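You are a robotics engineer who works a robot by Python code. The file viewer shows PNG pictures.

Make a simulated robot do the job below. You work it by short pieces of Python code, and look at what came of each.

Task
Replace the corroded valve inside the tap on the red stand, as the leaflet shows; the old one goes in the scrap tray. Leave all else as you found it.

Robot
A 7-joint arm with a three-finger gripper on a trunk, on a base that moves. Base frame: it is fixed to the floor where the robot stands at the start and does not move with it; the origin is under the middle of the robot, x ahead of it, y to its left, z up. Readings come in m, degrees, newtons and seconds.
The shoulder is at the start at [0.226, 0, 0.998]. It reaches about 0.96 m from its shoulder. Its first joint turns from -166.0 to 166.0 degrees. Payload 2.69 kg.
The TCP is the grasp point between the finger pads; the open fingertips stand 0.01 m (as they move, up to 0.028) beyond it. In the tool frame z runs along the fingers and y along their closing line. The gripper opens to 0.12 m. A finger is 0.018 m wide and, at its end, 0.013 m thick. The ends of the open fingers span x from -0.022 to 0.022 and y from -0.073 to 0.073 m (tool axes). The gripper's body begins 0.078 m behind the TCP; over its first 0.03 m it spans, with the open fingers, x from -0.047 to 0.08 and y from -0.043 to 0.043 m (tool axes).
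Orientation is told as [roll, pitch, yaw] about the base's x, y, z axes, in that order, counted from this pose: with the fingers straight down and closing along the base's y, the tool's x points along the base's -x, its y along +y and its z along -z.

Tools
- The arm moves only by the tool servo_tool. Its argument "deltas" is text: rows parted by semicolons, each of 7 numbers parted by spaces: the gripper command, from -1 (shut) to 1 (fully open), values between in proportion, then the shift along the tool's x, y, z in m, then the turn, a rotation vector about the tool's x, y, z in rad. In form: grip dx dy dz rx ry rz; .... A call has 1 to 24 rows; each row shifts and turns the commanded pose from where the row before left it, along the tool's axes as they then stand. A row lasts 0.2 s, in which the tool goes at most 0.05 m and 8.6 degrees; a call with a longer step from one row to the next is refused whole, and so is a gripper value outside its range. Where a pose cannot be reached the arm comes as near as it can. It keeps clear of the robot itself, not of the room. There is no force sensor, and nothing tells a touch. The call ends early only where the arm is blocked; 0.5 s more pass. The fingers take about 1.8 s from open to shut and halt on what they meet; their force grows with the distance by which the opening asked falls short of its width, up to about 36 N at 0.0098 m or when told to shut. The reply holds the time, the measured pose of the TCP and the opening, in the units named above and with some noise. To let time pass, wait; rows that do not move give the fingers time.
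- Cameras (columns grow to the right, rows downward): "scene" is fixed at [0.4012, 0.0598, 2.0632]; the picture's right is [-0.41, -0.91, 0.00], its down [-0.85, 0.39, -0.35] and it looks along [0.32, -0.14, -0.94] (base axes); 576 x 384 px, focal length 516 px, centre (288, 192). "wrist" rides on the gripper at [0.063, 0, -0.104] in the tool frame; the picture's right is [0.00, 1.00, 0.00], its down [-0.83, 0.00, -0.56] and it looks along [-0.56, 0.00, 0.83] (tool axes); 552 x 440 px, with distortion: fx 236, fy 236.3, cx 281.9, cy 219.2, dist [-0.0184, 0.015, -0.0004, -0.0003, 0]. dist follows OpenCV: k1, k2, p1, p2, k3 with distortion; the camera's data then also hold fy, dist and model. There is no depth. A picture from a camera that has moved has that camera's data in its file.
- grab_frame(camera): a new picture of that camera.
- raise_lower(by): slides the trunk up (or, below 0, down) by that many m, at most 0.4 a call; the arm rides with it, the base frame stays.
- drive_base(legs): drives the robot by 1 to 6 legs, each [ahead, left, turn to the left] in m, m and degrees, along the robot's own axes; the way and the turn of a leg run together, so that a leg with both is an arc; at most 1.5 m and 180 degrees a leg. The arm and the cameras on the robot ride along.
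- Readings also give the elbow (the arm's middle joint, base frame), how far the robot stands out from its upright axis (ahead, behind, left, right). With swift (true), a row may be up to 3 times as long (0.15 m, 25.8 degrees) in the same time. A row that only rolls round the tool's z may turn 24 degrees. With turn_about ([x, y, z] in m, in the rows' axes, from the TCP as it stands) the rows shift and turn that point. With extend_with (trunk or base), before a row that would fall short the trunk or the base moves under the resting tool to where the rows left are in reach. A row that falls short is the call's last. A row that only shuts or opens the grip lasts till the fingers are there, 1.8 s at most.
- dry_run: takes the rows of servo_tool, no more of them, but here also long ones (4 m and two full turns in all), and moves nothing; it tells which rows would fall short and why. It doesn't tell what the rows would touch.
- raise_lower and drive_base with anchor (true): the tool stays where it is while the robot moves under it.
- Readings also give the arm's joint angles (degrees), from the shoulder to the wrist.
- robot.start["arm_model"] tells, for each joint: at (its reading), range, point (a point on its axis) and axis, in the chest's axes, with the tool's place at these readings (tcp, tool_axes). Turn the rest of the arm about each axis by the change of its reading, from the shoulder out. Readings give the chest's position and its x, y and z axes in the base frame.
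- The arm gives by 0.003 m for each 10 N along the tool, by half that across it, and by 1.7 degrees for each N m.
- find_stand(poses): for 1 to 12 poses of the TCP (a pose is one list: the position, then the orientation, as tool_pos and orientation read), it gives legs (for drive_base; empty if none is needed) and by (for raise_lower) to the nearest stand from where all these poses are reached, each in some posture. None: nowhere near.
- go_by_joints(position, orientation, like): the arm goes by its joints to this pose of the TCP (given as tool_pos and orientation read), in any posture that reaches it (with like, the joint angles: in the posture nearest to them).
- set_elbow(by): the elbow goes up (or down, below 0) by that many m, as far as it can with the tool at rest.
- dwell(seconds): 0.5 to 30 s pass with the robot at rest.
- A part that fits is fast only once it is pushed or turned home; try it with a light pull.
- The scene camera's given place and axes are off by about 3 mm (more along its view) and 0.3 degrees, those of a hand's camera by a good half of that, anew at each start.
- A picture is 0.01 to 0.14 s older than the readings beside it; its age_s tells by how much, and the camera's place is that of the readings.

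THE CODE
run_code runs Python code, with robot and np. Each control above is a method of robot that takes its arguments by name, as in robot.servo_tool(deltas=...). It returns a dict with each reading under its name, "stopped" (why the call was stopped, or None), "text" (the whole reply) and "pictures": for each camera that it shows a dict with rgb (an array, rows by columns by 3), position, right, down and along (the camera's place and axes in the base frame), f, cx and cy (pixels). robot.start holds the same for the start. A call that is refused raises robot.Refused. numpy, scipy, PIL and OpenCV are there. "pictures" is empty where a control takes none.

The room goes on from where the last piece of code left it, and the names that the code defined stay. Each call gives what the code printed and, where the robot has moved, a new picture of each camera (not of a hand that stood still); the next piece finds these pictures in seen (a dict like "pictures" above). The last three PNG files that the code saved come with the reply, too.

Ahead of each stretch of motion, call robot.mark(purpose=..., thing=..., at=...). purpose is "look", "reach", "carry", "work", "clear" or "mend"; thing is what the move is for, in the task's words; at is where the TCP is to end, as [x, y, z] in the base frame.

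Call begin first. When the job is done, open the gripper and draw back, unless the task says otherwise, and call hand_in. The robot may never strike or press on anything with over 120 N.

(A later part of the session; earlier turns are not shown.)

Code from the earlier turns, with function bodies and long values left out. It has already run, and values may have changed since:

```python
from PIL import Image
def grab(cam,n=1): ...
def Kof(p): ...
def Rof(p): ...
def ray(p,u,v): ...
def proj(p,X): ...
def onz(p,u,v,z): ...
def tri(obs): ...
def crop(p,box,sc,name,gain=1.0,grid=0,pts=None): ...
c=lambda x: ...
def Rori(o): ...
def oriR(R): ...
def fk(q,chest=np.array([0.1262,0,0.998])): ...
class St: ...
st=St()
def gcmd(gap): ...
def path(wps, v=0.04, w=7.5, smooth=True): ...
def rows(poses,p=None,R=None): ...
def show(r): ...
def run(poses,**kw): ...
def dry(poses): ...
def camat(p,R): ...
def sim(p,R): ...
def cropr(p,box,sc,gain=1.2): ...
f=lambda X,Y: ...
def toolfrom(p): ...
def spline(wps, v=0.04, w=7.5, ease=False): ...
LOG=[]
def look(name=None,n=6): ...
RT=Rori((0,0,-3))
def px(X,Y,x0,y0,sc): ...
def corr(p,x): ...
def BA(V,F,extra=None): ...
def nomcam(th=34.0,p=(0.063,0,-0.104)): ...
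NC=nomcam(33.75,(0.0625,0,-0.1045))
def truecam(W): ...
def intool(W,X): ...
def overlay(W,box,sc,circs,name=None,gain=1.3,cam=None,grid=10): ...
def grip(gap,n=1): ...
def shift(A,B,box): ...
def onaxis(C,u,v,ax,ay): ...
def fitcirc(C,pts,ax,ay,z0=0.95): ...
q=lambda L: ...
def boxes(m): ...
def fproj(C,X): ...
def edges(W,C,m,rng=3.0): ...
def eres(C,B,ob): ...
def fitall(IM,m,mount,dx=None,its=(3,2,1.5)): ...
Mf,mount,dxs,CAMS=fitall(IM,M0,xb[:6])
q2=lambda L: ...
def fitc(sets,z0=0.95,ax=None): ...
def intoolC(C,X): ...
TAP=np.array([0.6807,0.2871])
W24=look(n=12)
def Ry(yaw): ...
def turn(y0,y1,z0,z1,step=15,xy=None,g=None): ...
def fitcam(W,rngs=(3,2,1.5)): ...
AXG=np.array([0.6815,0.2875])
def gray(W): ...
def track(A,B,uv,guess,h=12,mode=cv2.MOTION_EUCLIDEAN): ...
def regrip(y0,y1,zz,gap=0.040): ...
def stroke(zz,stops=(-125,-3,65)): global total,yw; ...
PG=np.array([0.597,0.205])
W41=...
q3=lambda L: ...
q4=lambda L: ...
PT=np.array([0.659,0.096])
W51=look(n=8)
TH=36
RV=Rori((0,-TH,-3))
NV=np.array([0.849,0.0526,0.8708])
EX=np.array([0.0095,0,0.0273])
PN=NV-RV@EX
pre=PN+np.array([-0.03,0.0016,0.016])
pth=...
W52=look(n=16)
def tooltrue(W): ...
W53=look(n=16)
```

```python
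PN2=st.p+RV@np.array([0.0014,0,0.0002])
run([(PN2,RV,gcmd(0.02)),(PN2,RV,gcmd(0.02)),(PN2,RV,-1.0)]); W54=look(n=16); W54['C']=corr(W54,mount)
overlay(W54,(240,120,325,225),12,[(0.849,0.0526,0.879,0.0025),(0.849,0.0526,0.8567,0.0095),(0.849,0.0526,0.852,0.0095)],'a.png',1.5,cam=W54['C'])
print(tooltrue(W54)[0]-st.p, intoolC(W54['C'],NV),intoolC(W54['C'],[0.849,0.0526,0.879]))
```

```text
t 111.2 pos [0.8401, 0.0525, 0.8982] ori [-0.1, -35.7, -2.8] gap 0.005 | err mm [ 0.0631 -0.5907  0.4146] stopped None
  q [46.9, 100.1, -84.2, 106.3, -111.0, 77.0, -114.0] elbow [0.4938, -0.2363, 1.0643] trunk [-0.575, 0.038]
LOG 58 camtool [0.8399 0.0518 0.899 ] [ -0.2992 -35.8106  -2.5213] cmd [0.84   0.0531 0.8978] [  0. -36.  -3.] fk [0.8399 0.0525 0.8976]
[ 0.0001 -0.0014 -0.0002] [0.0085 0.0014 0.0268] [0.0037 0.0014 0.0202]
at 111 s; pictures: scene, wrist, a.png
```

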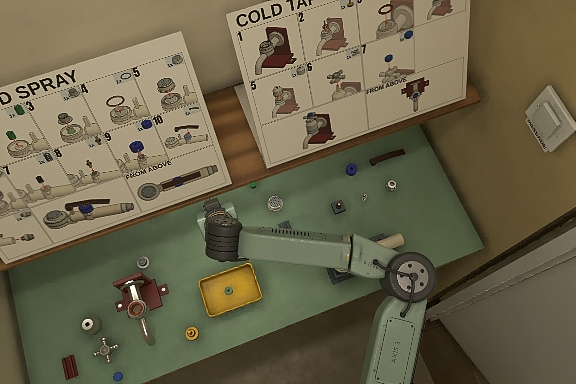

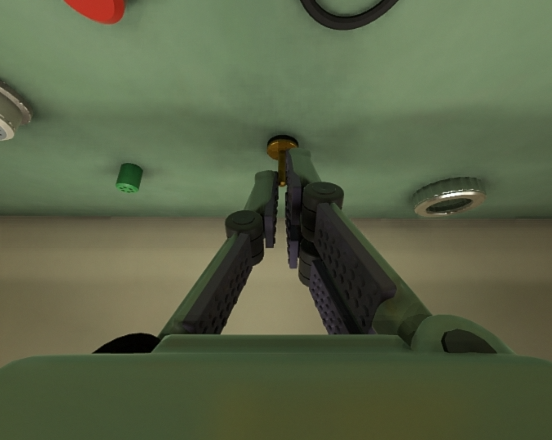

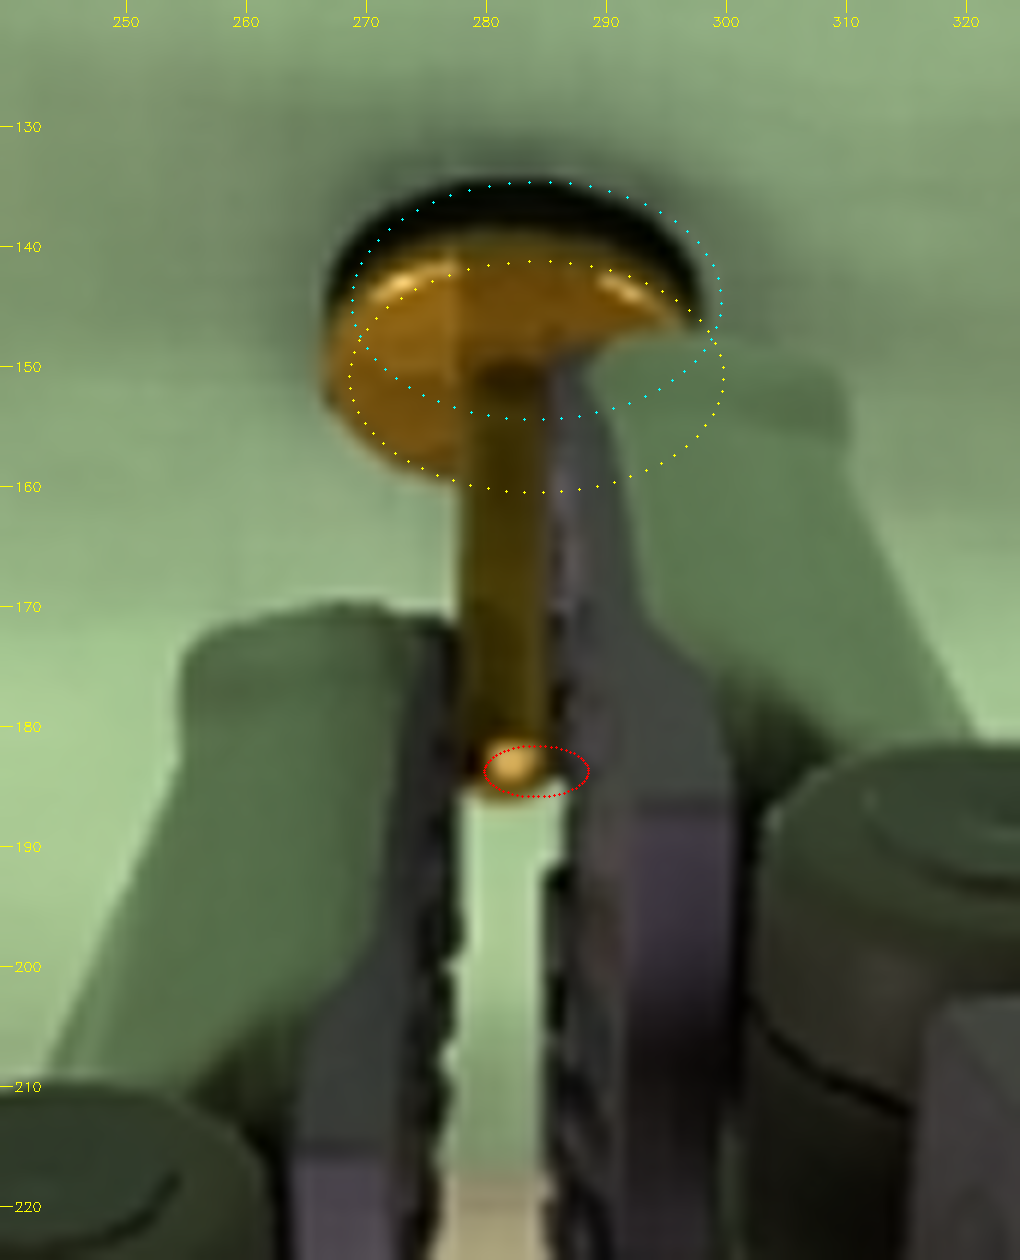

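```python
PI=np.array([0.6718,0.2876])
pth=spline([(st.p+[-0.003,0,0.012],RV,-1.0),((0.79,0.06,0.932),RV,-1.0),((0.715,0.14,0.985),RV,-1.0),((0.676,0.25,1.008),RV,-1.0),((*PI,1.007),RV,-1.0)],v=0.028)
pth=[(st.p+[0,0,0.005],RV,-1.0)]+pth+[(np.array([*PI,1.003]),RV,-1.0),(np.array([*PI,0.999]),RV,-1.0)]
print([p[0] for p in pth[:4]])
r=dry(pth)
if 'every row' in r['text']:
    robot.mark(purpose='carry',thing='new valve into the tap',at=[*PI,0.9805])
    run(pth); W55=look(n=16); fitcam(W55)
    print(shift(W54,W55,(268,136,284,160)))
    overlay(W55,(240,95,325,205),12,[(*TAP,0.943,0.0104),(*TAP,0.9435,0.0143),(*TAP,0.9353,0.0205)],'a.png',1.5,cam=W55['C'])
```

```text
[array([0.84  , 0.0531, 0.9028]), array([0.826 , 0.054 , 0.9185]), array([0.801 , 0.0576, 0.9273]), array([0.7783, 0.0648, 0.9391])]
every row is in reach
t 114.8 pos [0.6722, 0.2894, 0.9982] ori [0.0, -36.1, -2.7] gap 0.005 | err mm [ 0.4  1.8 -0.8] stopped None
  q [17.2, 113.6, -76.0, 110.8, -98.9, 99.0, -83.8] elbow [0.5475, -0.0645, 1.1524] trunk [-0.575, 0.038]
LOG 59 camtool [0.673  0.2884 0.999 ] [ -0.1027 -36.1671  -2.6204] cmd [0.6718 0.2876 0.999 ] [  0. -36.  -3.] fk [0.6708 0.2894 0.9997]
fitcam n 62 d [-0.3077  1.0432 -2.1866] tool [0.6716 0.288  0.9993] [ -0.0872 -36.1985  -2.5364]
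(array([ 0.6313, -0.5597], dtype=float32), 0.755)
at 115 s; pictures: scene, wrist, a.png
```

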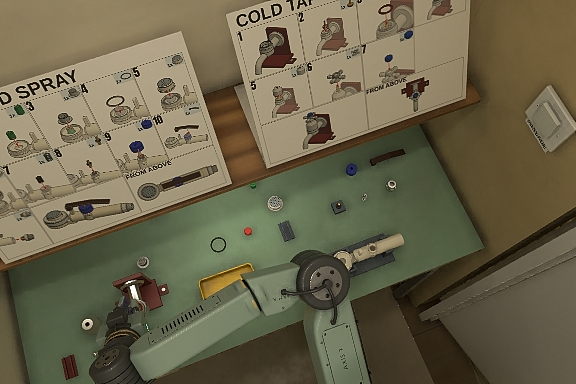

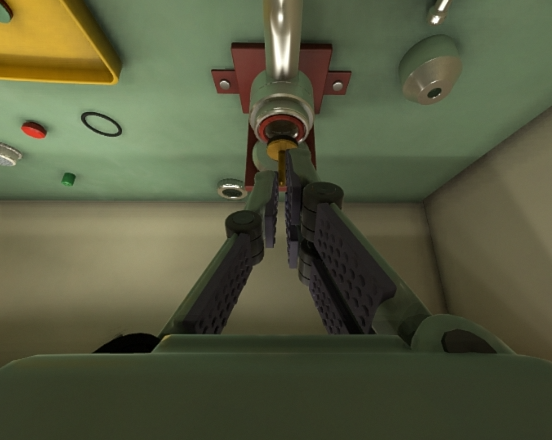

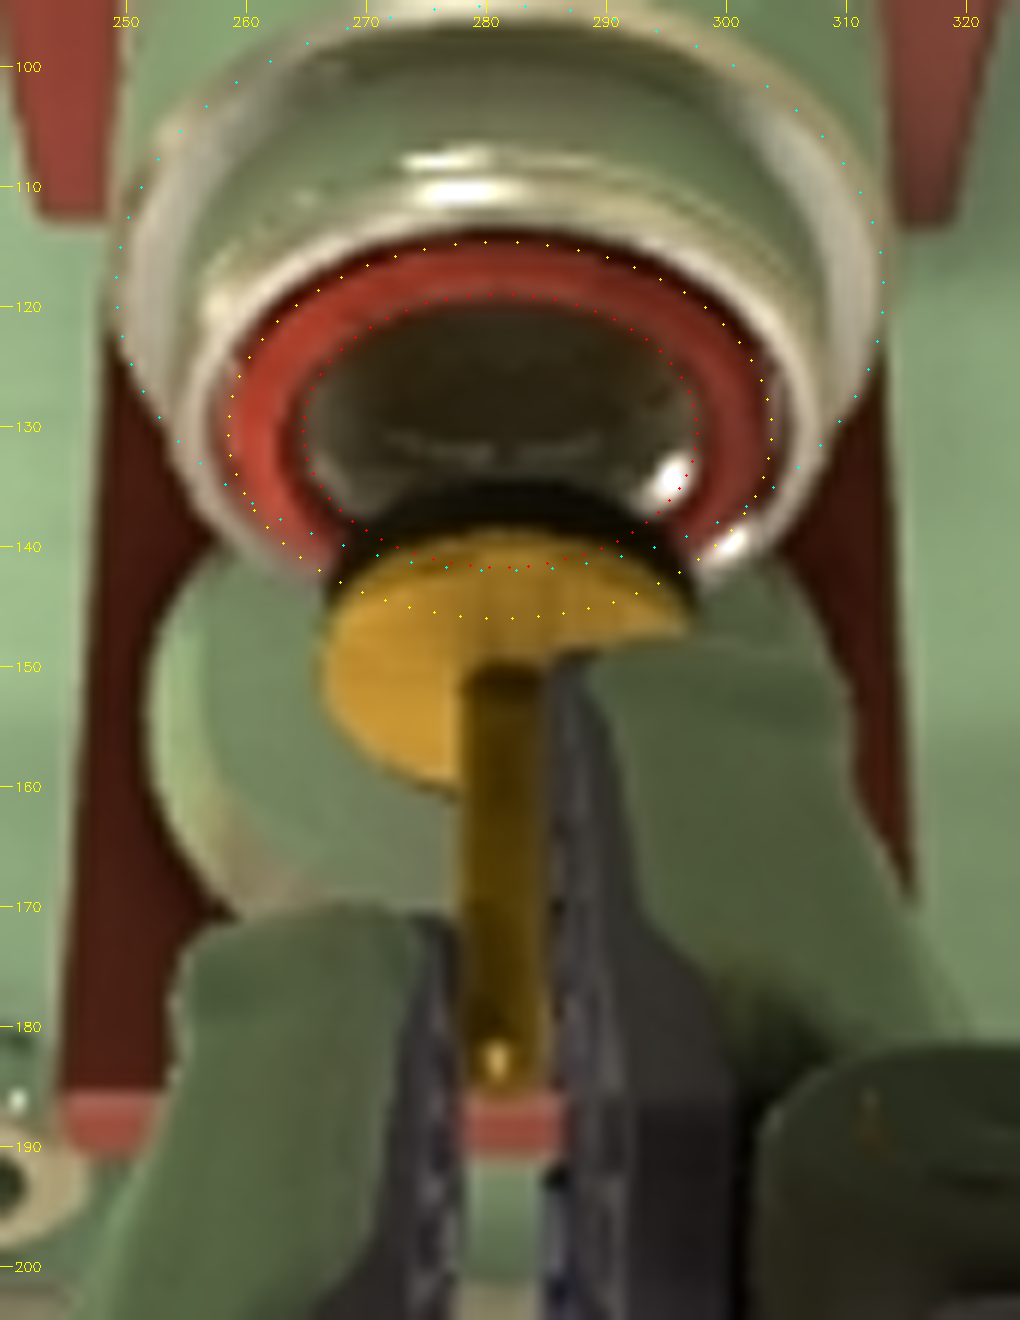

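```python
VB=intoolC(W54['C'],[0.8488,0.0512,0.852]); print(VB, W55['tp']+W55['tR']@VB)
PI=np.array([0.6721,0.2874])
run(path([((*PI,0.9895),RV,-1.0)],v=0.0028)); W56=look(n=16); fitcam(W56)
vb=W56['tp']+W56['tR']@VB; print(vb)
overlay(W56,(240,105,325,205),12,[(*TAP,0.943,0.0104),(*TAP,0.9435,0.0143),(*vb,0.0095)],'a.png',1.6,cam=W56['C'])
```

```text
[0.0197 0.     0.042 ] [0.6805 0.2876 0.9538]
t 115.8 pos [0.6702, 0.2875, 0.9898] ori [-0.1, -36.0, -3.0] gap 0.005 | err mm [-1.9  0.1  0.3] stopped None
  q [17.3, 113.0, -76.8, 111.7, -99.5, 98.5, -83.1] elbow [0.5492, -0.0677, 1.1479] trunk [-0.575, 0.038]
LOG 60 camtool [0.6716 0.2878 0.99  ] [ -0.1196 -36.0196  -2.4382] cmd [0.6721 0.2874 0.9895] [  0. -36.  -3.] fk [0.6699 0.289  0.99  ]
fitcam n 59 d [-0.74    1.5757 -0.9984] tool [0.6715 0.2869 0.9904] [ -0.0634 -36.0622  -2.421 ]
[0.6803 0.2865 0.9449]
at 116 s; pictures: scene, wrist, a.png
```

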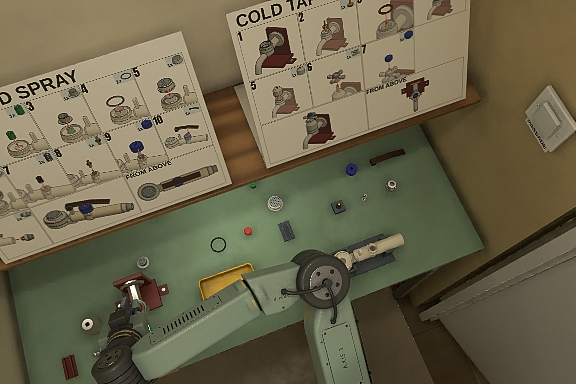

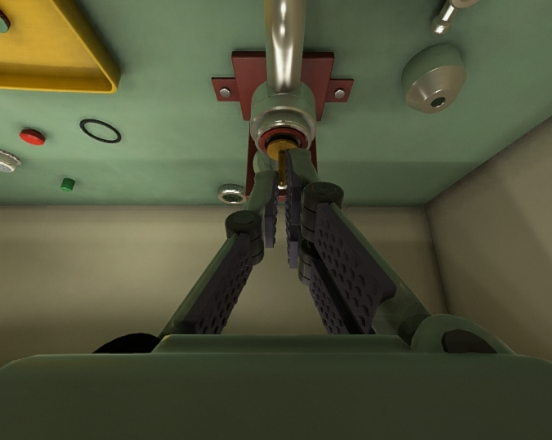

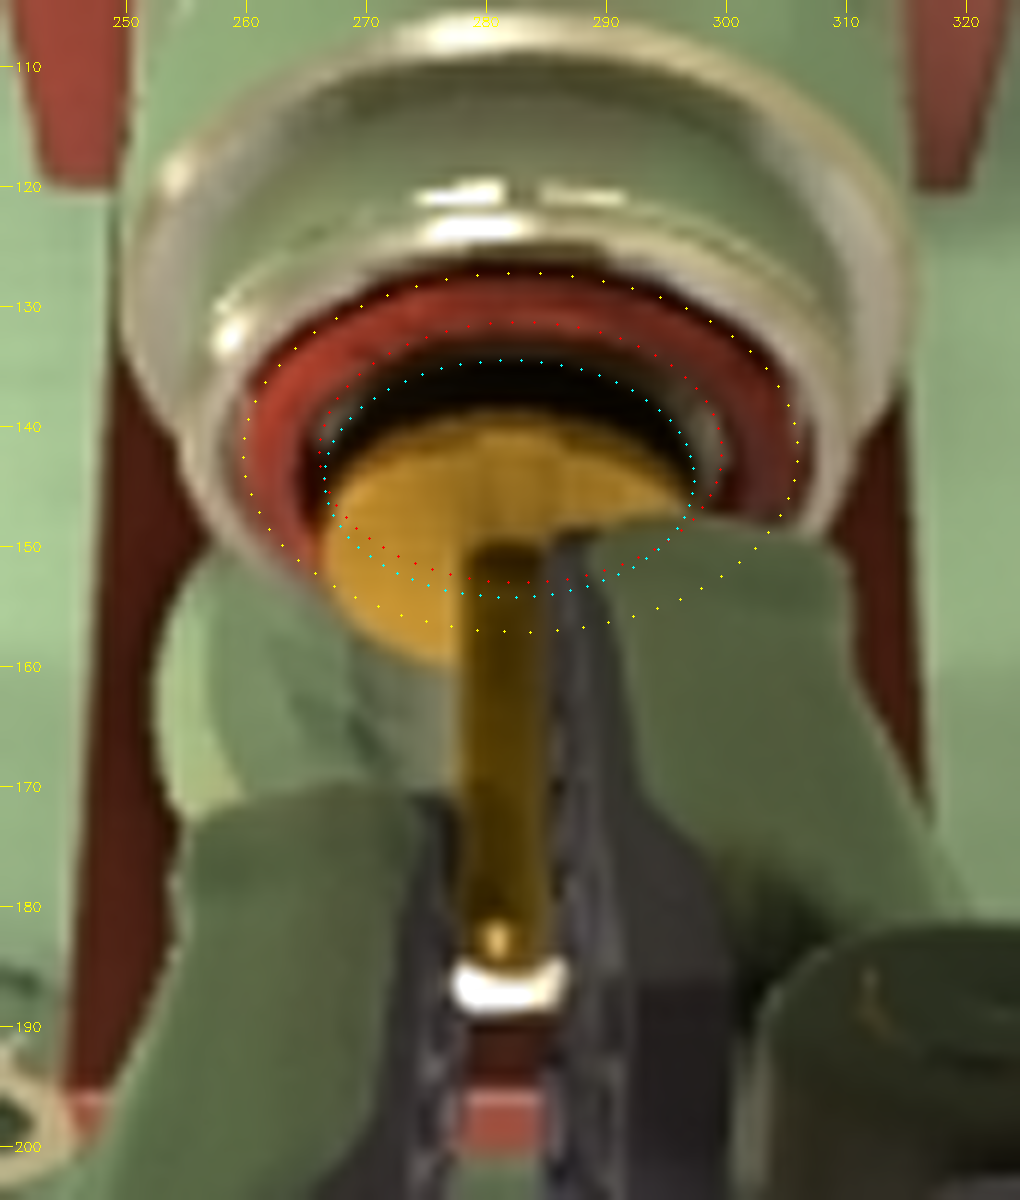

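```python
PI=np.array([0.6725,0.2878])
run([(np.array([*PI,0.9885]),RV,-1.0)]+[(np.array([*PI,z]),RV,-1.0) for z in (0.9865,0.9845,0.9825,0.9808)]); W57=look(n=16); fitcam(W57)
vb=W57['tp']+W57['tR']@VB; print(vb)
overlay(W57,(240,105,325,205),12,[(*TAP,0.943,0.0104),(*TAP,0.9435,0.0143),(*vb,0.0095)],'a.png',1.6,cam=W57['C'])
```

```text
t 117.1 pos [0.6712, 0.2871, 0.9802] ori [-0.1, -36.0, -3.0] gap 0.005 | err mm [-1.3 -0.7 -0.6] stopped None
  q [17.4, 112.6, -77.6, 112.4, -100.2, 98.1, -82.5] elbow [0.555, -0.0649, 1.1447] trunk [-0.575, 0.038]
LOG 61 camtool [0.6712 0.2874 0.9821] [ -0.1846 -36.0589  -2.5972] cmd [0.6725 0.2878 0.9808] [  0. -36.  -3.] fk [0.6704 0.288  0.9822]
fitcam n 57 d [-0.0402  1.339  -0.4713] tool [0.6715 0.2872 0.9821] [ -0.1527 -36.0921  -2.5267]
[0.6803 0.2868 0.9365]
at 117 s; pictures: scene, wrist, a.png
```

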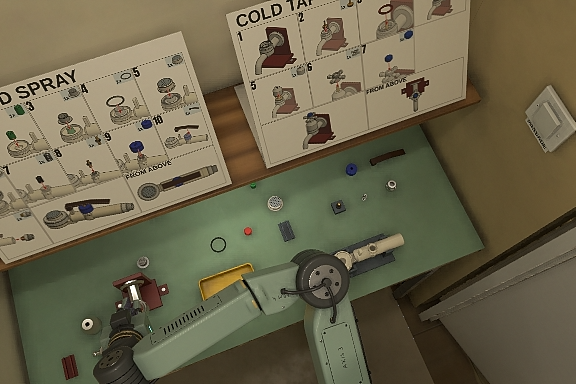

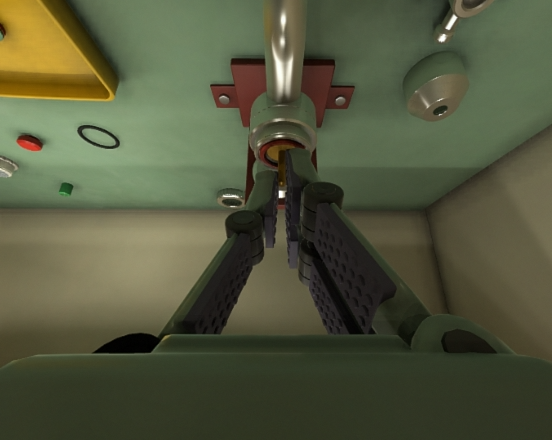

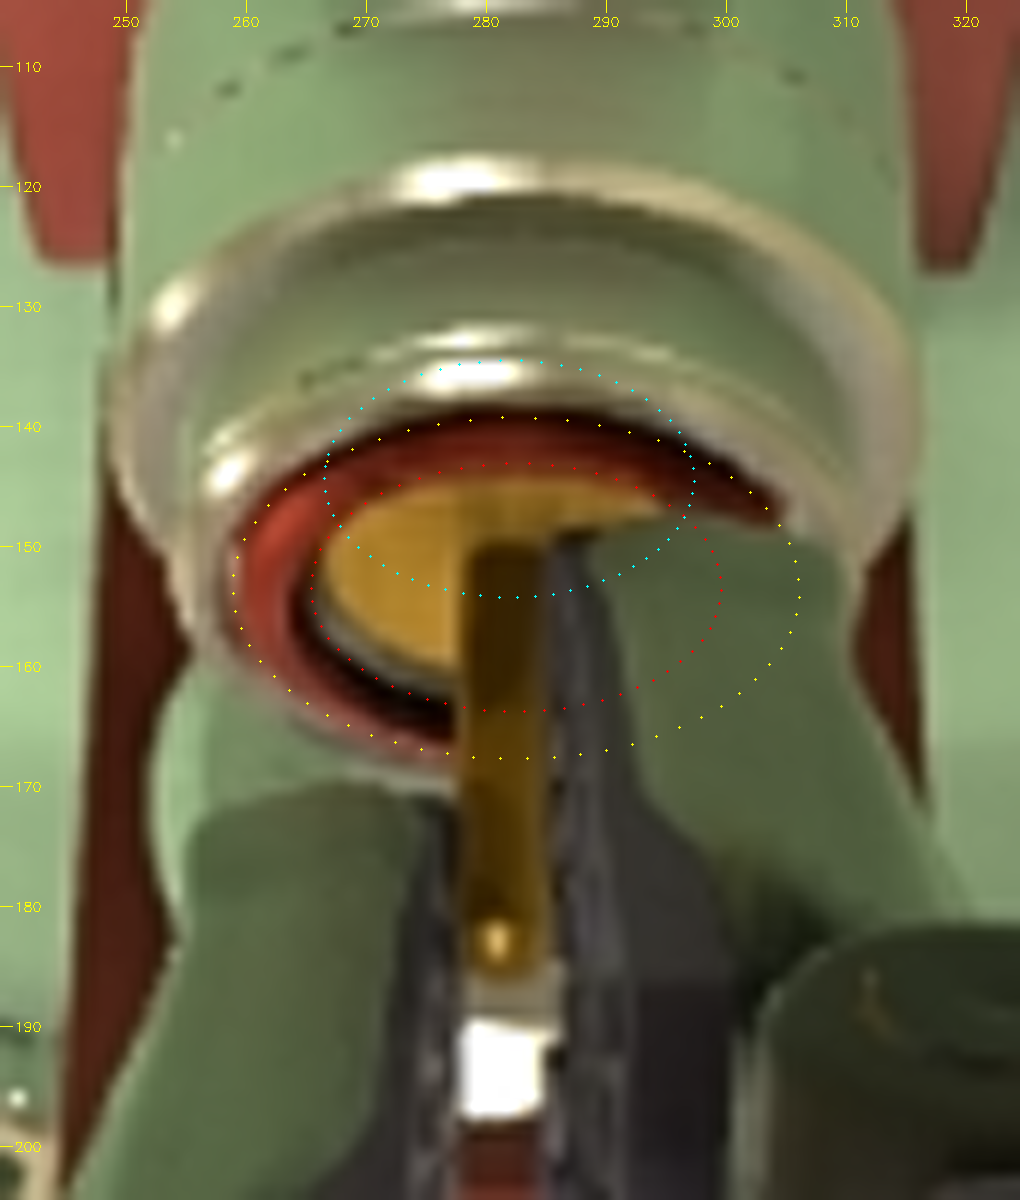

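```python
run([(np.array([*PI,0.9798]),RV,-1.0),(np.array([*PI,0.9798]),RV,-1.0),(np.array([*PI,0.9798]),RV,gcmd(0.014))]); W58=look(n=16); fitcam(W58)
overlay(W58,(240,105,325,205),12,[(*TAP,0.943,0.0104),(*TAP,0.9435,0.0143),(*TAP,0.953,0.0025)],'a.png',1.8,cam=W58['C'])
```

```text
t 118.1 pos [0.671, 0.2872, 0.9798] ori [-0.1, -36.0, -3.0] gap 0.014 | err mm [-1.5 -0.6  0. ] stopped None
  q [17.4, 112.5, -77.8, 112.4, -100.3, 98.0, -82.4] elbow [0.5482, -0.066, 1.1414] trunk [-0.575, 0.038]
LOG 62 camtool [0.6712 0.2881 0.9809] [ -0.1961 -36.0527  -2.6248] cmd [0.6725 0.2878 0.9798] [  0. -36.  -3.] fk [0.671  0.2878 0.9805]
fitcam n 50 d [-0.6815  1.3007 -0.5281] tool [0.6714 0.2873 0.9808] [ -0.1723 -36.0937  -2.5472]
at 118 s; pictures: scene, wrist, a.png
```

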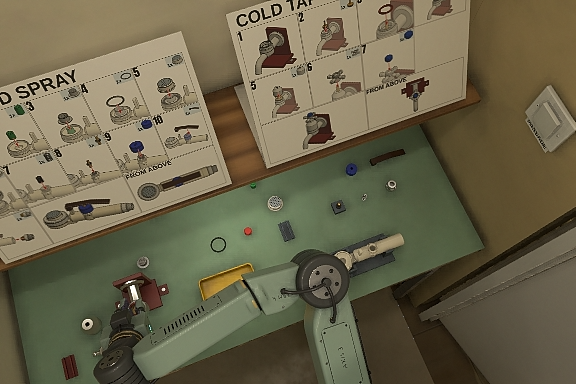

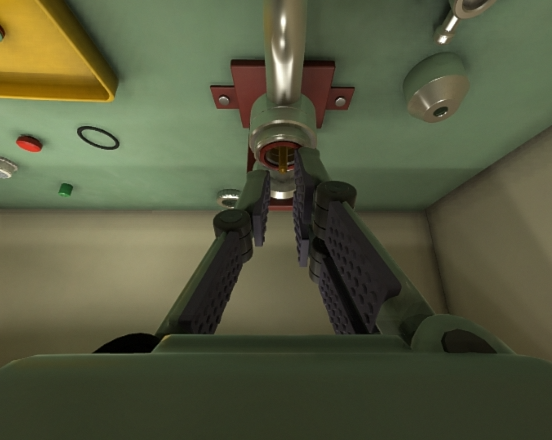

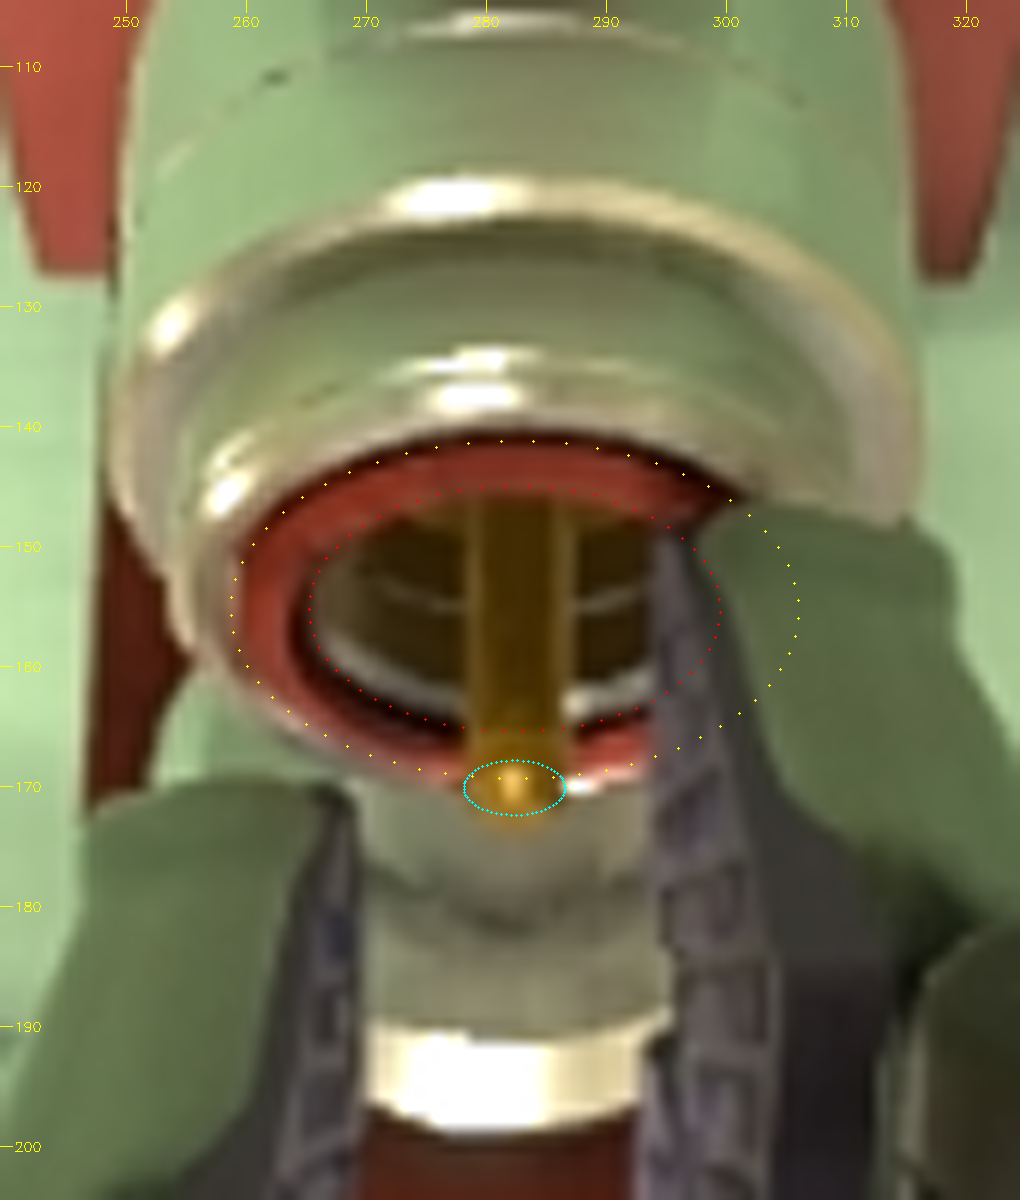

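```python
robot.mark(purpose='reach',thing='headgear',at=[*PG,0.8915])
pth=[(st.p+[-0.001,0,0.008],RV,gcmd(0.014))]
pth+=spline([((0.664,0.286,0.998),Rori((0,-30,-3)),gcmd(0.03)),((0.635,0.275,0.991),RT,gcmd(0.044))],v=0.02,w=6.5)[1:]
r=dry(pth)
for p_,R_,g_ in pth: print(p_,oriR(R_),(p_+R_@[0.022,0,0.028]),(p_+R_@[-0.022,0,0.028]))
```

```text
every row is in reach
[0.6715 0.2878 0.9878] [  0. -36.  -3.] [0.6702 0.2879 0.9522] [0.7057 0.286  0.9781]
[0.6582 0.2844 0.998 ] [ -0.     -24.8512  -3.    ] [0.65   0.2848 0.9633] [0.6899 0.2827 0.9818]
[0.6515 0.2823 0.9976] [  0.     -18.6384  -3.    ] [0.6396 0.2829 0.9641] [0.6813 0.2807 0.9781]
[0.6453 0.2801 0.9966] [  0.     -12.4256  -3.    ] [0.6299 0.2809 0.9645] [0.6728 0.2786 0.974 ]
[0.6398 0.2776 0.9945] [-0.     -6.2128 -3.    ] [0.621  0.2786 0.9643] [0.6646 0.2763 0.9691]
[0.635 0.275 0.991] [ 0.  0. -3.] [0.613  0.2762 0.963 ] [0.657  0.2738 0.963 ]
at 118 s; pictures: scene, wrist
```

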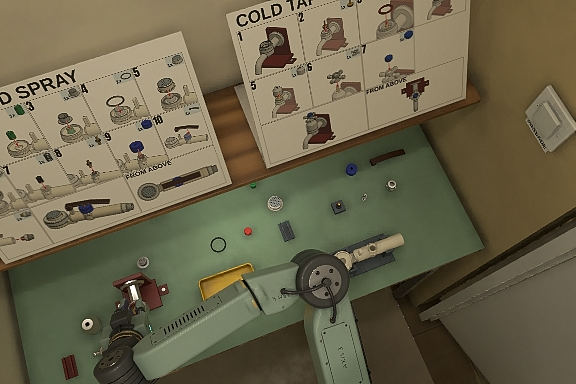

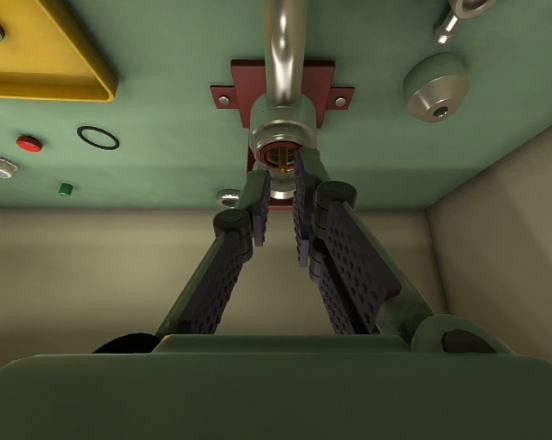

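```python
pth=[(st.p+[-0.001,0,0.008],RV,gcmd(0.014))]+spline([((0.664,0.286,0.998),Rori((0,-30,-3)),gcmd(0.03)),((0.635,0.275,0.991),RT,gcmd(0.044))],v=0.02,w=6.5)
print([(p[0],oriR(p[1])[1].round(1)) for p in pth[:3]])
run(pth); W59=look(n=16); fitcam(W59)
uv=proj(W59['C'],[*TAP,0.942]).astype(int)
overlay(W59,(uv[0]-45,uv[1]-45,uv[0]+45,uv[1]+45),13,[(*TAP,0.943,0.0104),(*TAP,0.9435,0.0143),(*TAP,0.9535,0.0025)],'a.png',1.6,cam=W59['C']); print(uv)
```

```text
[(array([0.6715, 0.2878, 0.9878]), np.float64(-36.0)), (array([0.6654, 0.2863, 0.997 ]), np.float64(-31.1)), (array([0.6582, 0.2844, 0.998 ]), np.float64(-24.9))]
t 119.9 pos [0.6326, 0.2759, 0.9906] ori [0.1, -0.2, -2.8] gap 0.0445 | err mm [-2.4  0.9 -0.4] stopped None
  q [16.3, 107.8, -72.3, 94.3, -70.4, 105.3, -93.7] elbow [0.5615, -0.0631, 1.1196] trunk [-0.575, 0.038]
LOG 63 camtool [0.6354 0.2754 0.9919] [ 0.2452 -0.2395 -2.5078] cmd [0.635 0.275 0.991] [ 0.  0. -3.] fk [0.6333 0.2744 0.9903]
fitcam n 85 d [-0.4909 -0.3022 -0.2004] tool [0.6344 0.2745 0.9905] [ 0.1722 -0.2825 -2.4766]
[300 225]
at 120 s; pictures: scene, wrist, a.png
```

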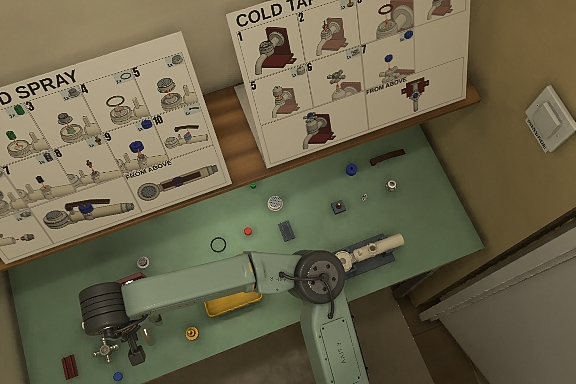

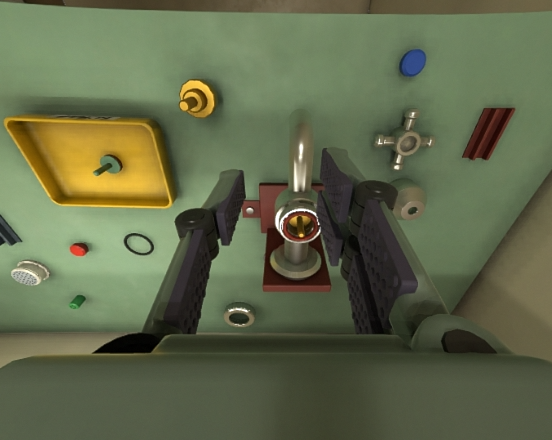

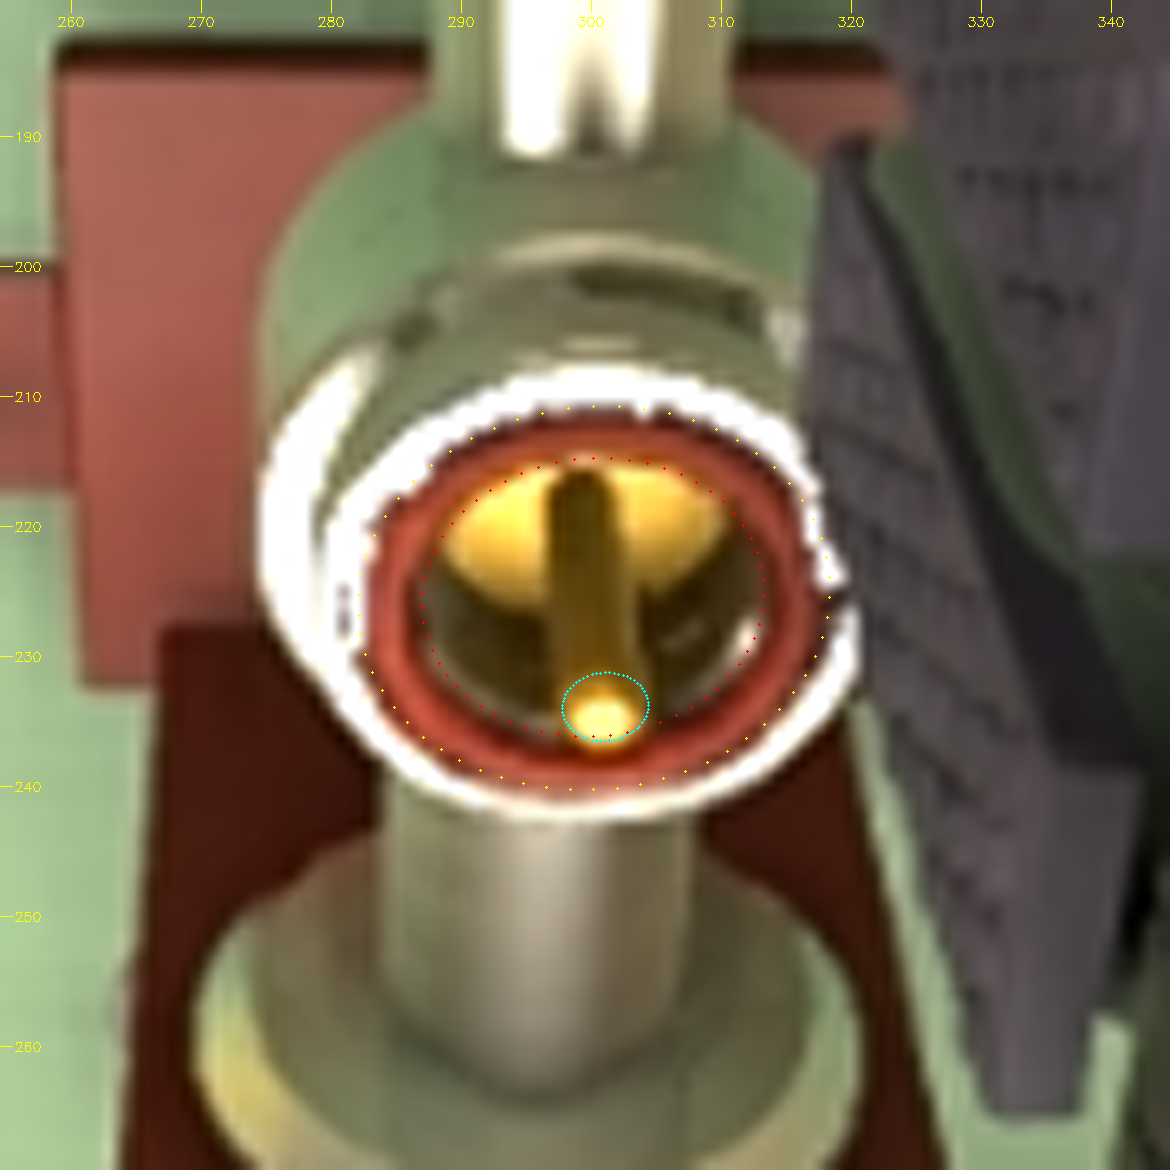

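```python
pth=spline([((0.606,0.222,0.965),RT,gcmd(0.044)),((*PG,0.935),RT,gcmd(0.044)),((*PG,0.905),RT,gcmd(0.044))],v=0.026)
pth+=[(np.array([*PG,z]),RT,gcmd(0.044)) for z in (0.897,0.8918)]
run(pth); W60=look(n=12)
Image.fromarray(np.hstack([crop(W,(235,140,330,240),8,'tmp.jpg',1.5,10) for W in (W41,W60)])).save('a.png')
print(shift(W41,W60,(270,214,295,236)),shift(W41,W60,(262,162,302,195)),shift(W24,W60,(270,214,295,236)))
```

```text
t 121.9 pos [0.5961, 0.2049, 0.8918] ori [0.1, -0.2, -2.8] gap 0.0445 | err mm [-0.9 -0.1  0. ] stopped None
  q [31.3, 103.0, -77.8, 116.1, -73.1, 94.8, -90.2] elbow [0.5436, -0.1525, 1.0877] trunk [-0.575, 0.038]
LOG 64 camtool [0.5967 0.2043 0.8919] [ 0.1494 -0.2654 -2.5115] cmd [0.597  0.205  0.8918] [ 0.  0. -3.] fk [0.5963 0.2042 0.8918]
(array([ 3.5354, -1.6608], dtype=float32), 0.987) (array([ 2.6103, -1.1272], dtype=float32), 0.928) (array([ 3.639 , -0.3139], dtype=float32), 0.867)
at 122 s; pictures: scene, wrist, a.png
```

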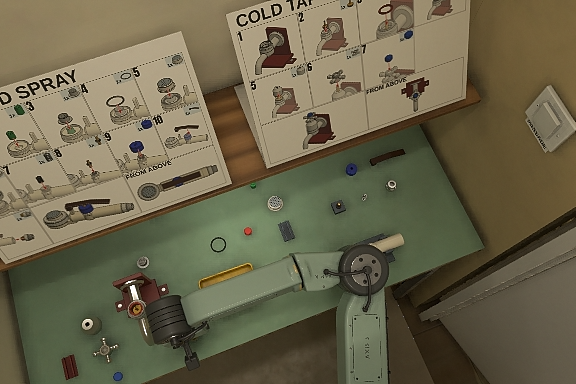

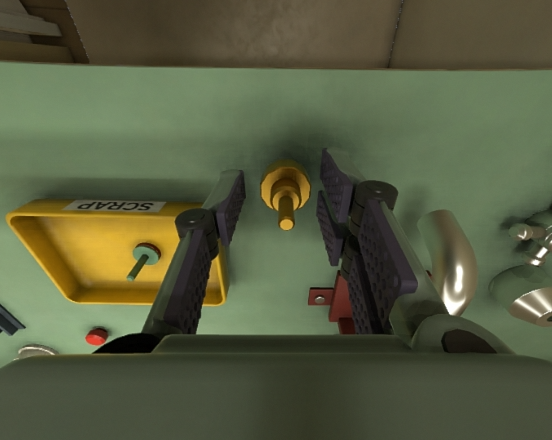

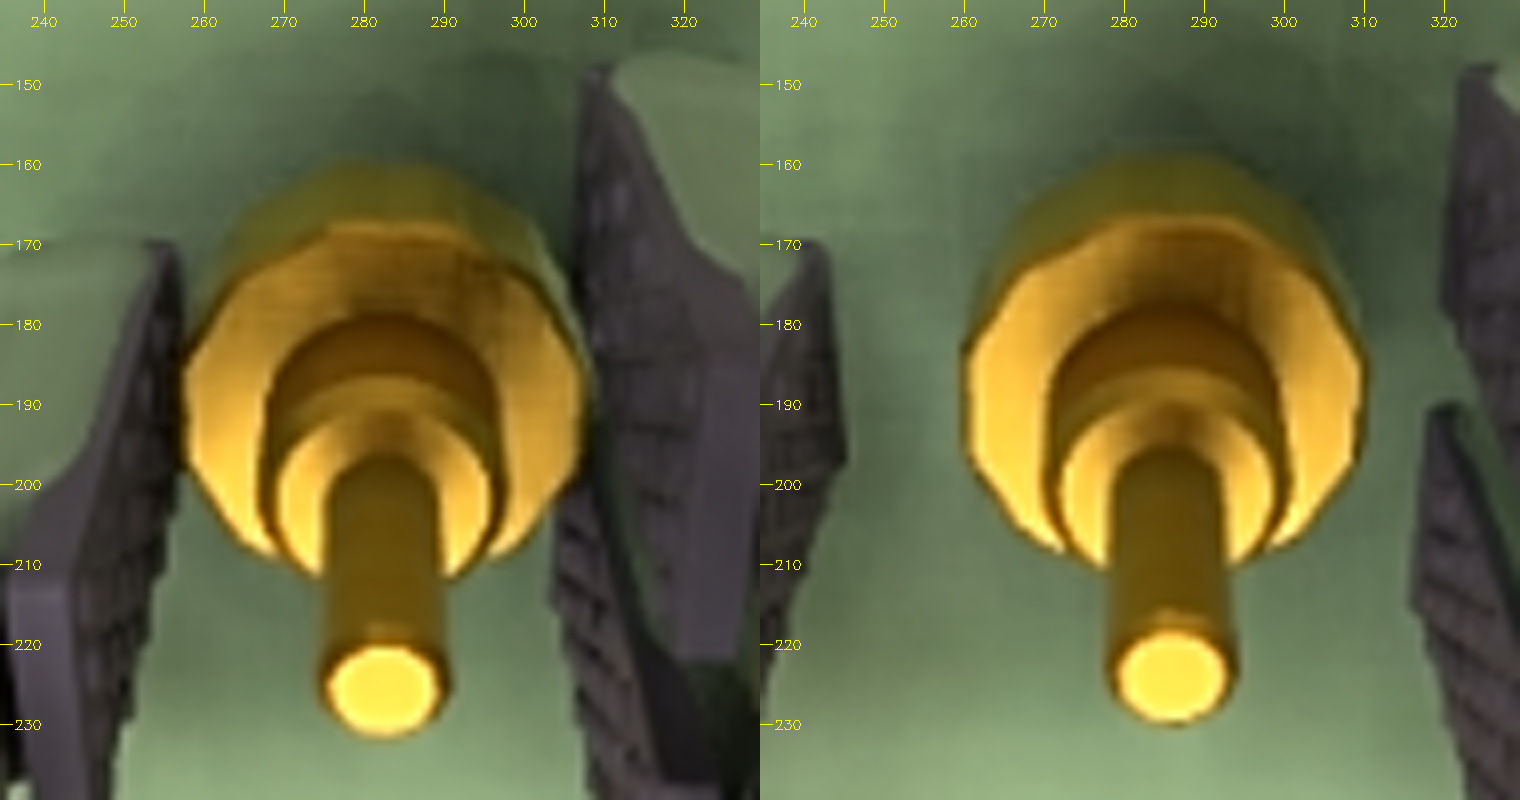

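```python
p_=np.array([0.597,0.2064,0.8914])
run([(p_,RT,gcmd(0.044)),(p_,RT,gcmd(0.044)),(p_,RT,gcmd(0.018))]); W61=look(n=12)
print(shift(W41,W61,(270,214,295,236)),shift(W41,W61,(262,162,302,195)),shift(W24,W61,(270,214,295,236)),shift(W24,W61,(262,162,302,195)))
if 0.028<st.last['finger_gap']<0.0305:
    robot.mark(purpose='carry',thing='headgear onto the tap',at=[*AXG,0.981])
    pth=[(p_+[0,0,0.008],RT,st.g)]+spline([((0.598,0.207,0.93),RT,st.g),((0.615,0.222,0.99),RT,st.g),((0.66,0.268,1.014),RT,st.g),((*AXG,1.012),RT,st.g)],v=0.03)
    pth+=[(np.array([*AXG,z]),RT,st.g) for z in (1.005,1.0)]
    run(pth); W62=look(n=16); fitcam(W62)
    crop(W62,(240,115,325,240),10,'a.png',1.5,10)
    print(shift(W61,W62,(270,214,295,236)))
```

```text
t 123.3 pos [0.5959, 0.2056, 0.8908] ori [0.1, -0.2, -2.8] gap 0.0293 | err mm [-1.1 -0.8 -0.6] stopped None
  q [30.9, 103.0, -77.9, 115.8, -73.2, 94.8, -90.1] elbow [0.5404, -0.1498, 1.0873] trunk [-0.575, 0.038]
LOG 65 camtool [0.5967 0.2053 0.8927] [ 0.0197 -0.1776 -2.6361] cmd [0.597  0.2064 0.8914] [ 0.  0. -3.] fk [0.597  0.2065 0.8917]
(array([ 0.5531, -2.8681], dtype=float32), 0.992) (array([ 0.2093, -2.6069], dtype=float32), 0.974) (array([ 0.6199, -1.5944], dtype=float32), 0.879) (array([ 0.3153, -1.5278], dtype=float32), 0.906)
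t 125.7 pos [0.6801, 0.2886, 1.0003] ori [0.1, -0.2, -2.8] gap 0.0293 | err mm [-1.4  1.1  0.3] stopped None
  q [12.4, 110.9, -77.2, 82.7, -70.4, 104.4, -101.9] elbow [0.5601, -0.0363, 1.1316] trunk [-0.575, 0.038]
LOG 66 camtool [0.6804 0.2884 1.0024] [ 0.0963 -0.2792 -2.625 ] cmd [0.6815 0.2875 1.    ] [ 0.  0. -3.] fk [0.6809 0.288  0.9998]
fitcam n 78 d [-0.6532 -0.3225  1.2882] tool [0.6802 0.2876 0.9998] [ 0.1831 -0.3108 -2.6069]
(array([ 0.0217, -0.5212], dtype=float32), 0.875)
at 126 s; pictures: scene, wrist, a.png
```

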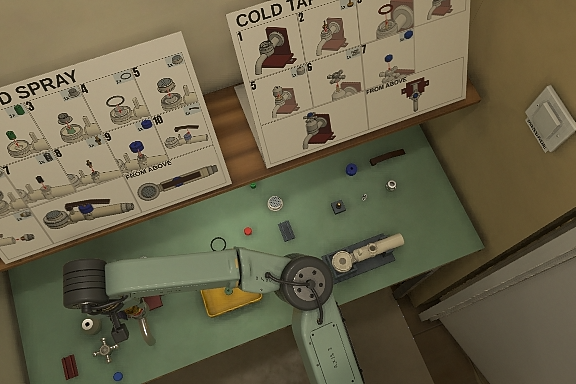

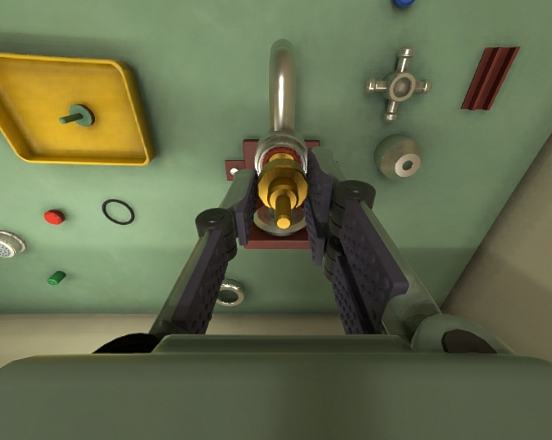

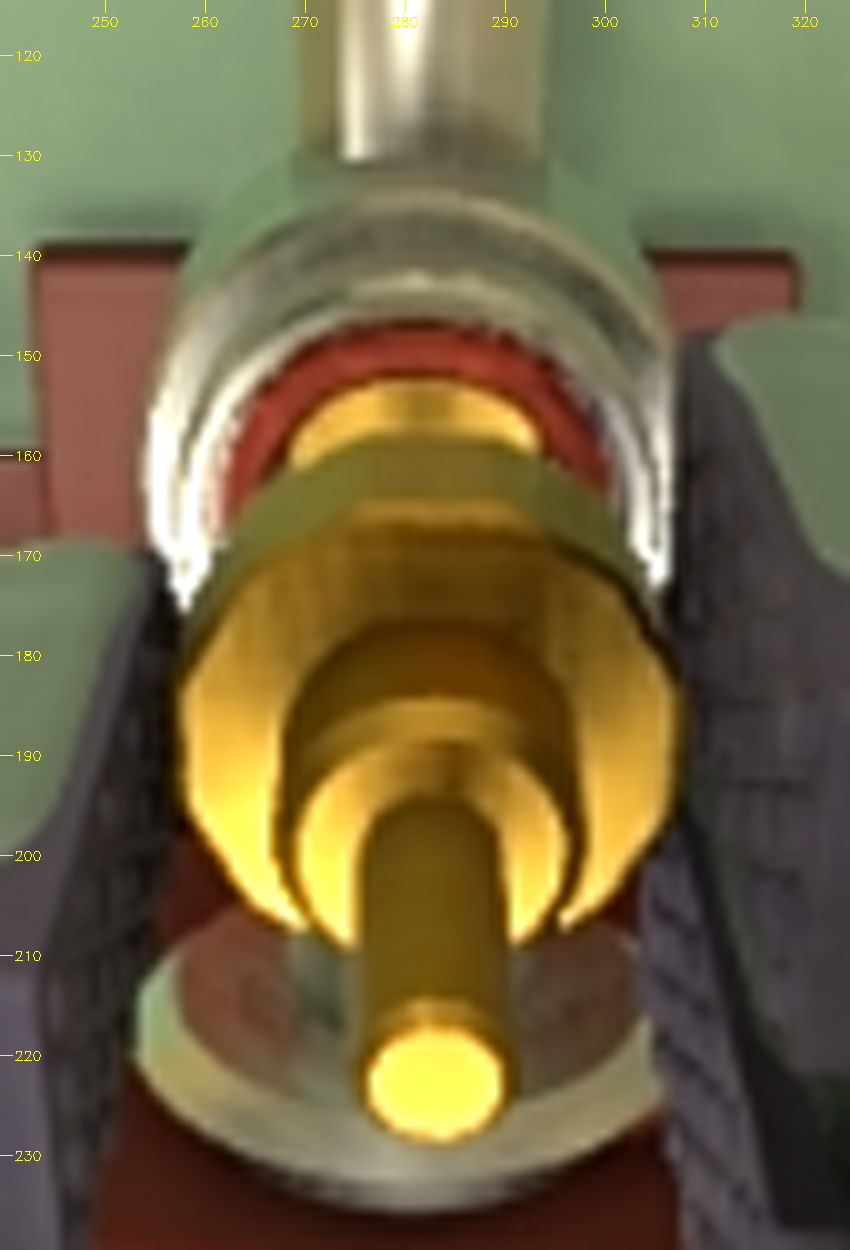

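```python
GT=np.array([0.0015,0.0002,0.0393])
print(W62['tp']+W62['tR']@GT)
AXI=np.array([0.6831,0.2869])
run([(np.array([*AXI,z]),RT,st.g) for z in (0.9975,0.9952)]); W63=look(n=16); fitcam(W63)
print(W63['tp']+W63['tR']@GT)
crop(W63,(240,115,325,240),8,'a.png',1.5,10)
```

```text
[0.679  0.288  0.9605]
t 126.6 pos [0.6814, 0.2863, 0.9949] ori [0.1, -0.2, -2.8] gap 0.0293 | err mm [-1.7 -0.6 -0.3] stopped None
  q [12.6, 110.5, -77.4, 83.0, -70.7, 104.0, -102.1] elbow [0.5598, -0.0411, 1.1339] trunk [-0.575, 0.038]
LOG 67 camtool [0.6828 0.2856 0.9959] [ 0.1888 -0.2692 -2.5876] cmd [0.6831 0.2869 0.9952] [ 0.  0. -3.] fk [0.6823 0.2875 0.9953]
fitcam n 78 d [ 0.6999  0.11   -0.3536] tool [0.6821 0.2862 0.9949] [ 0.2496 -0.2984 -2.5447]
[0.6808 0.2866 0.9556]
at 127 s; pictures: scene, wrist, a.png
```

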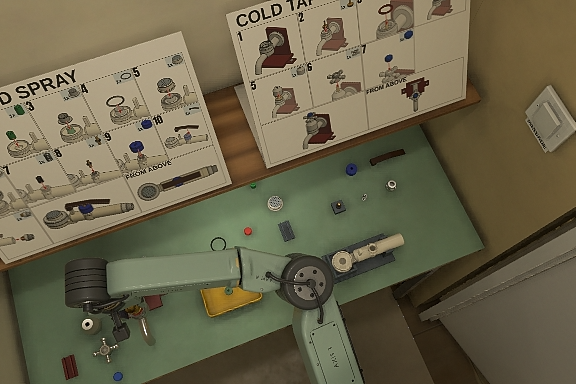

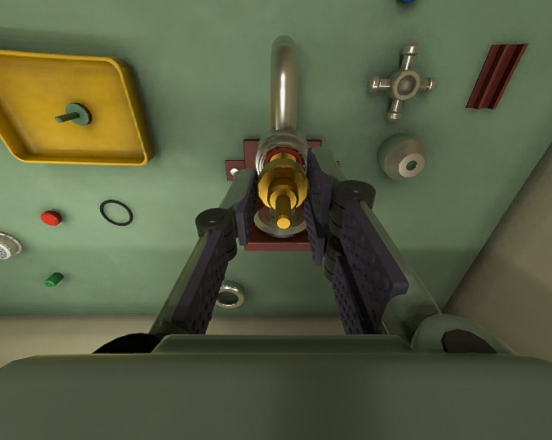

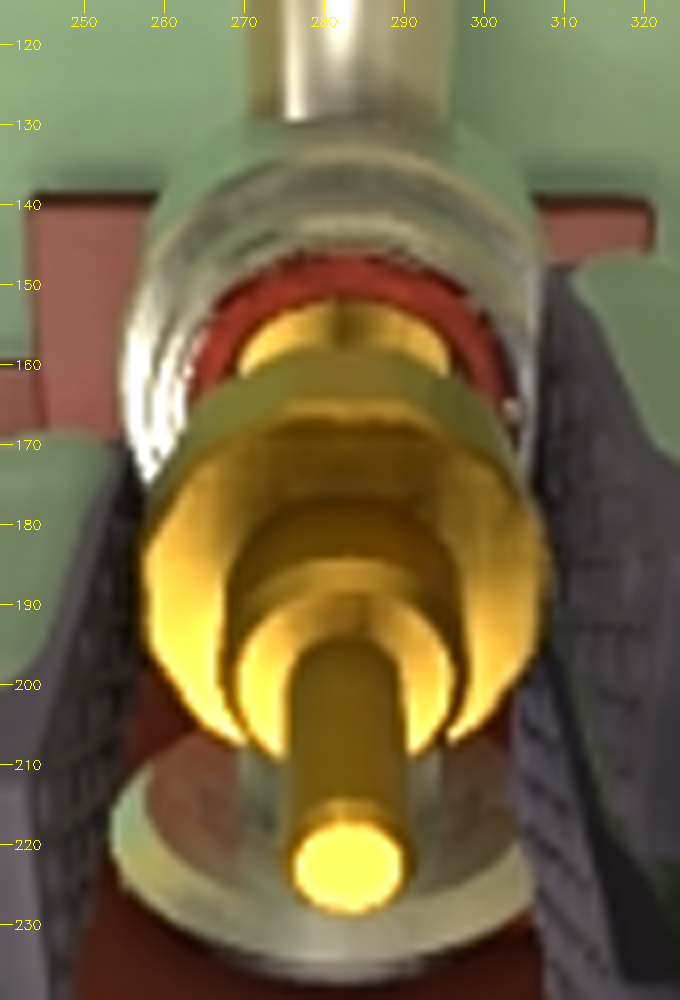

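```python
AXI=np.array([0.6829,0.2873])
run([(np.array([*AXI,z]),RT,st.g) for z in (0.993,0.991,0.9885,0.986)]); W64=look(n=12); fitcam(W64)
b=W64['tp']+W64['tR']@GT; print(b)
if st.p[2]-W64['tp'][2]>-0.001 and np.linalg.norm(b[:2]-TAP)<0.0009:
    run([(np.array([*AXI,z]),RT,st.g) for z in (0.984,0.982,0.980,0.978)]); W65=look(n=12); fitcam(W65)
    print(W65['tp']+W65['tR']@GT)
crop(LOG[-1],(240,115,325,240),8,'a.png',1.5,10)
```

```text
t 127.8 pos [0.682, 0.2874, 0.9839] ori [0.1, -0.2, -2.8] gap 0.0293 | err mm [-0.9  0.1 -2.1] stopped None
  q [12.9, 109.8, -77.9, 84.0, -71.2, 103.3, -101.7] elbow [0.5622, -0.0407, 1.1291] trunk [-0.575, 0.038]
LOG 68 camtool [0.6828 0.2864 0.9869] [ 0.0969 -0.2005 -2.6205] cmd [0.6829 0.2873 0.986 ] [ 0.  0. -3.] fk [0.6824 0.287  0.9857]
fitcam n 78 d [ 0.1913 -0.2772 -0.004 ] tool [0.6819 0.2865 0.9854] [ 0.1485 -0.2309 -2.5457]
[0.6806 0.2868 0.9461]
t 128.8 pos [0.6818, 0.2866, 0.981] ori [0.2, -0.2, -2.8] gap 0.0293 | err mm [-1.1 -0.7  3. ] stopped None
  q [13.0, 109.4, -78.2, 84.3, -71.5, 102.8, -101.6] elbow [0.5609, -0.0432, 1.1237] trunk [-0.575, 0.038]
LOG 69 camtool [0.6828 0.287  0.9818] [ 0.1328 -0.2862 -2.6824] cmd [0.6829 0.2873 0.978 ] [ 0.  0. -3.] fk [0.683  0.2872 0.9808]
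fitcam n 79 d [-0.0138  0.2325  0.0091] tool [0.6823 0.2869 0.9806] [ 0.2026 -0.3265 -2.6233]
[0.6811 0.2873 0.9413]
at 129 s; pictures: scene, wrist, a.png
```

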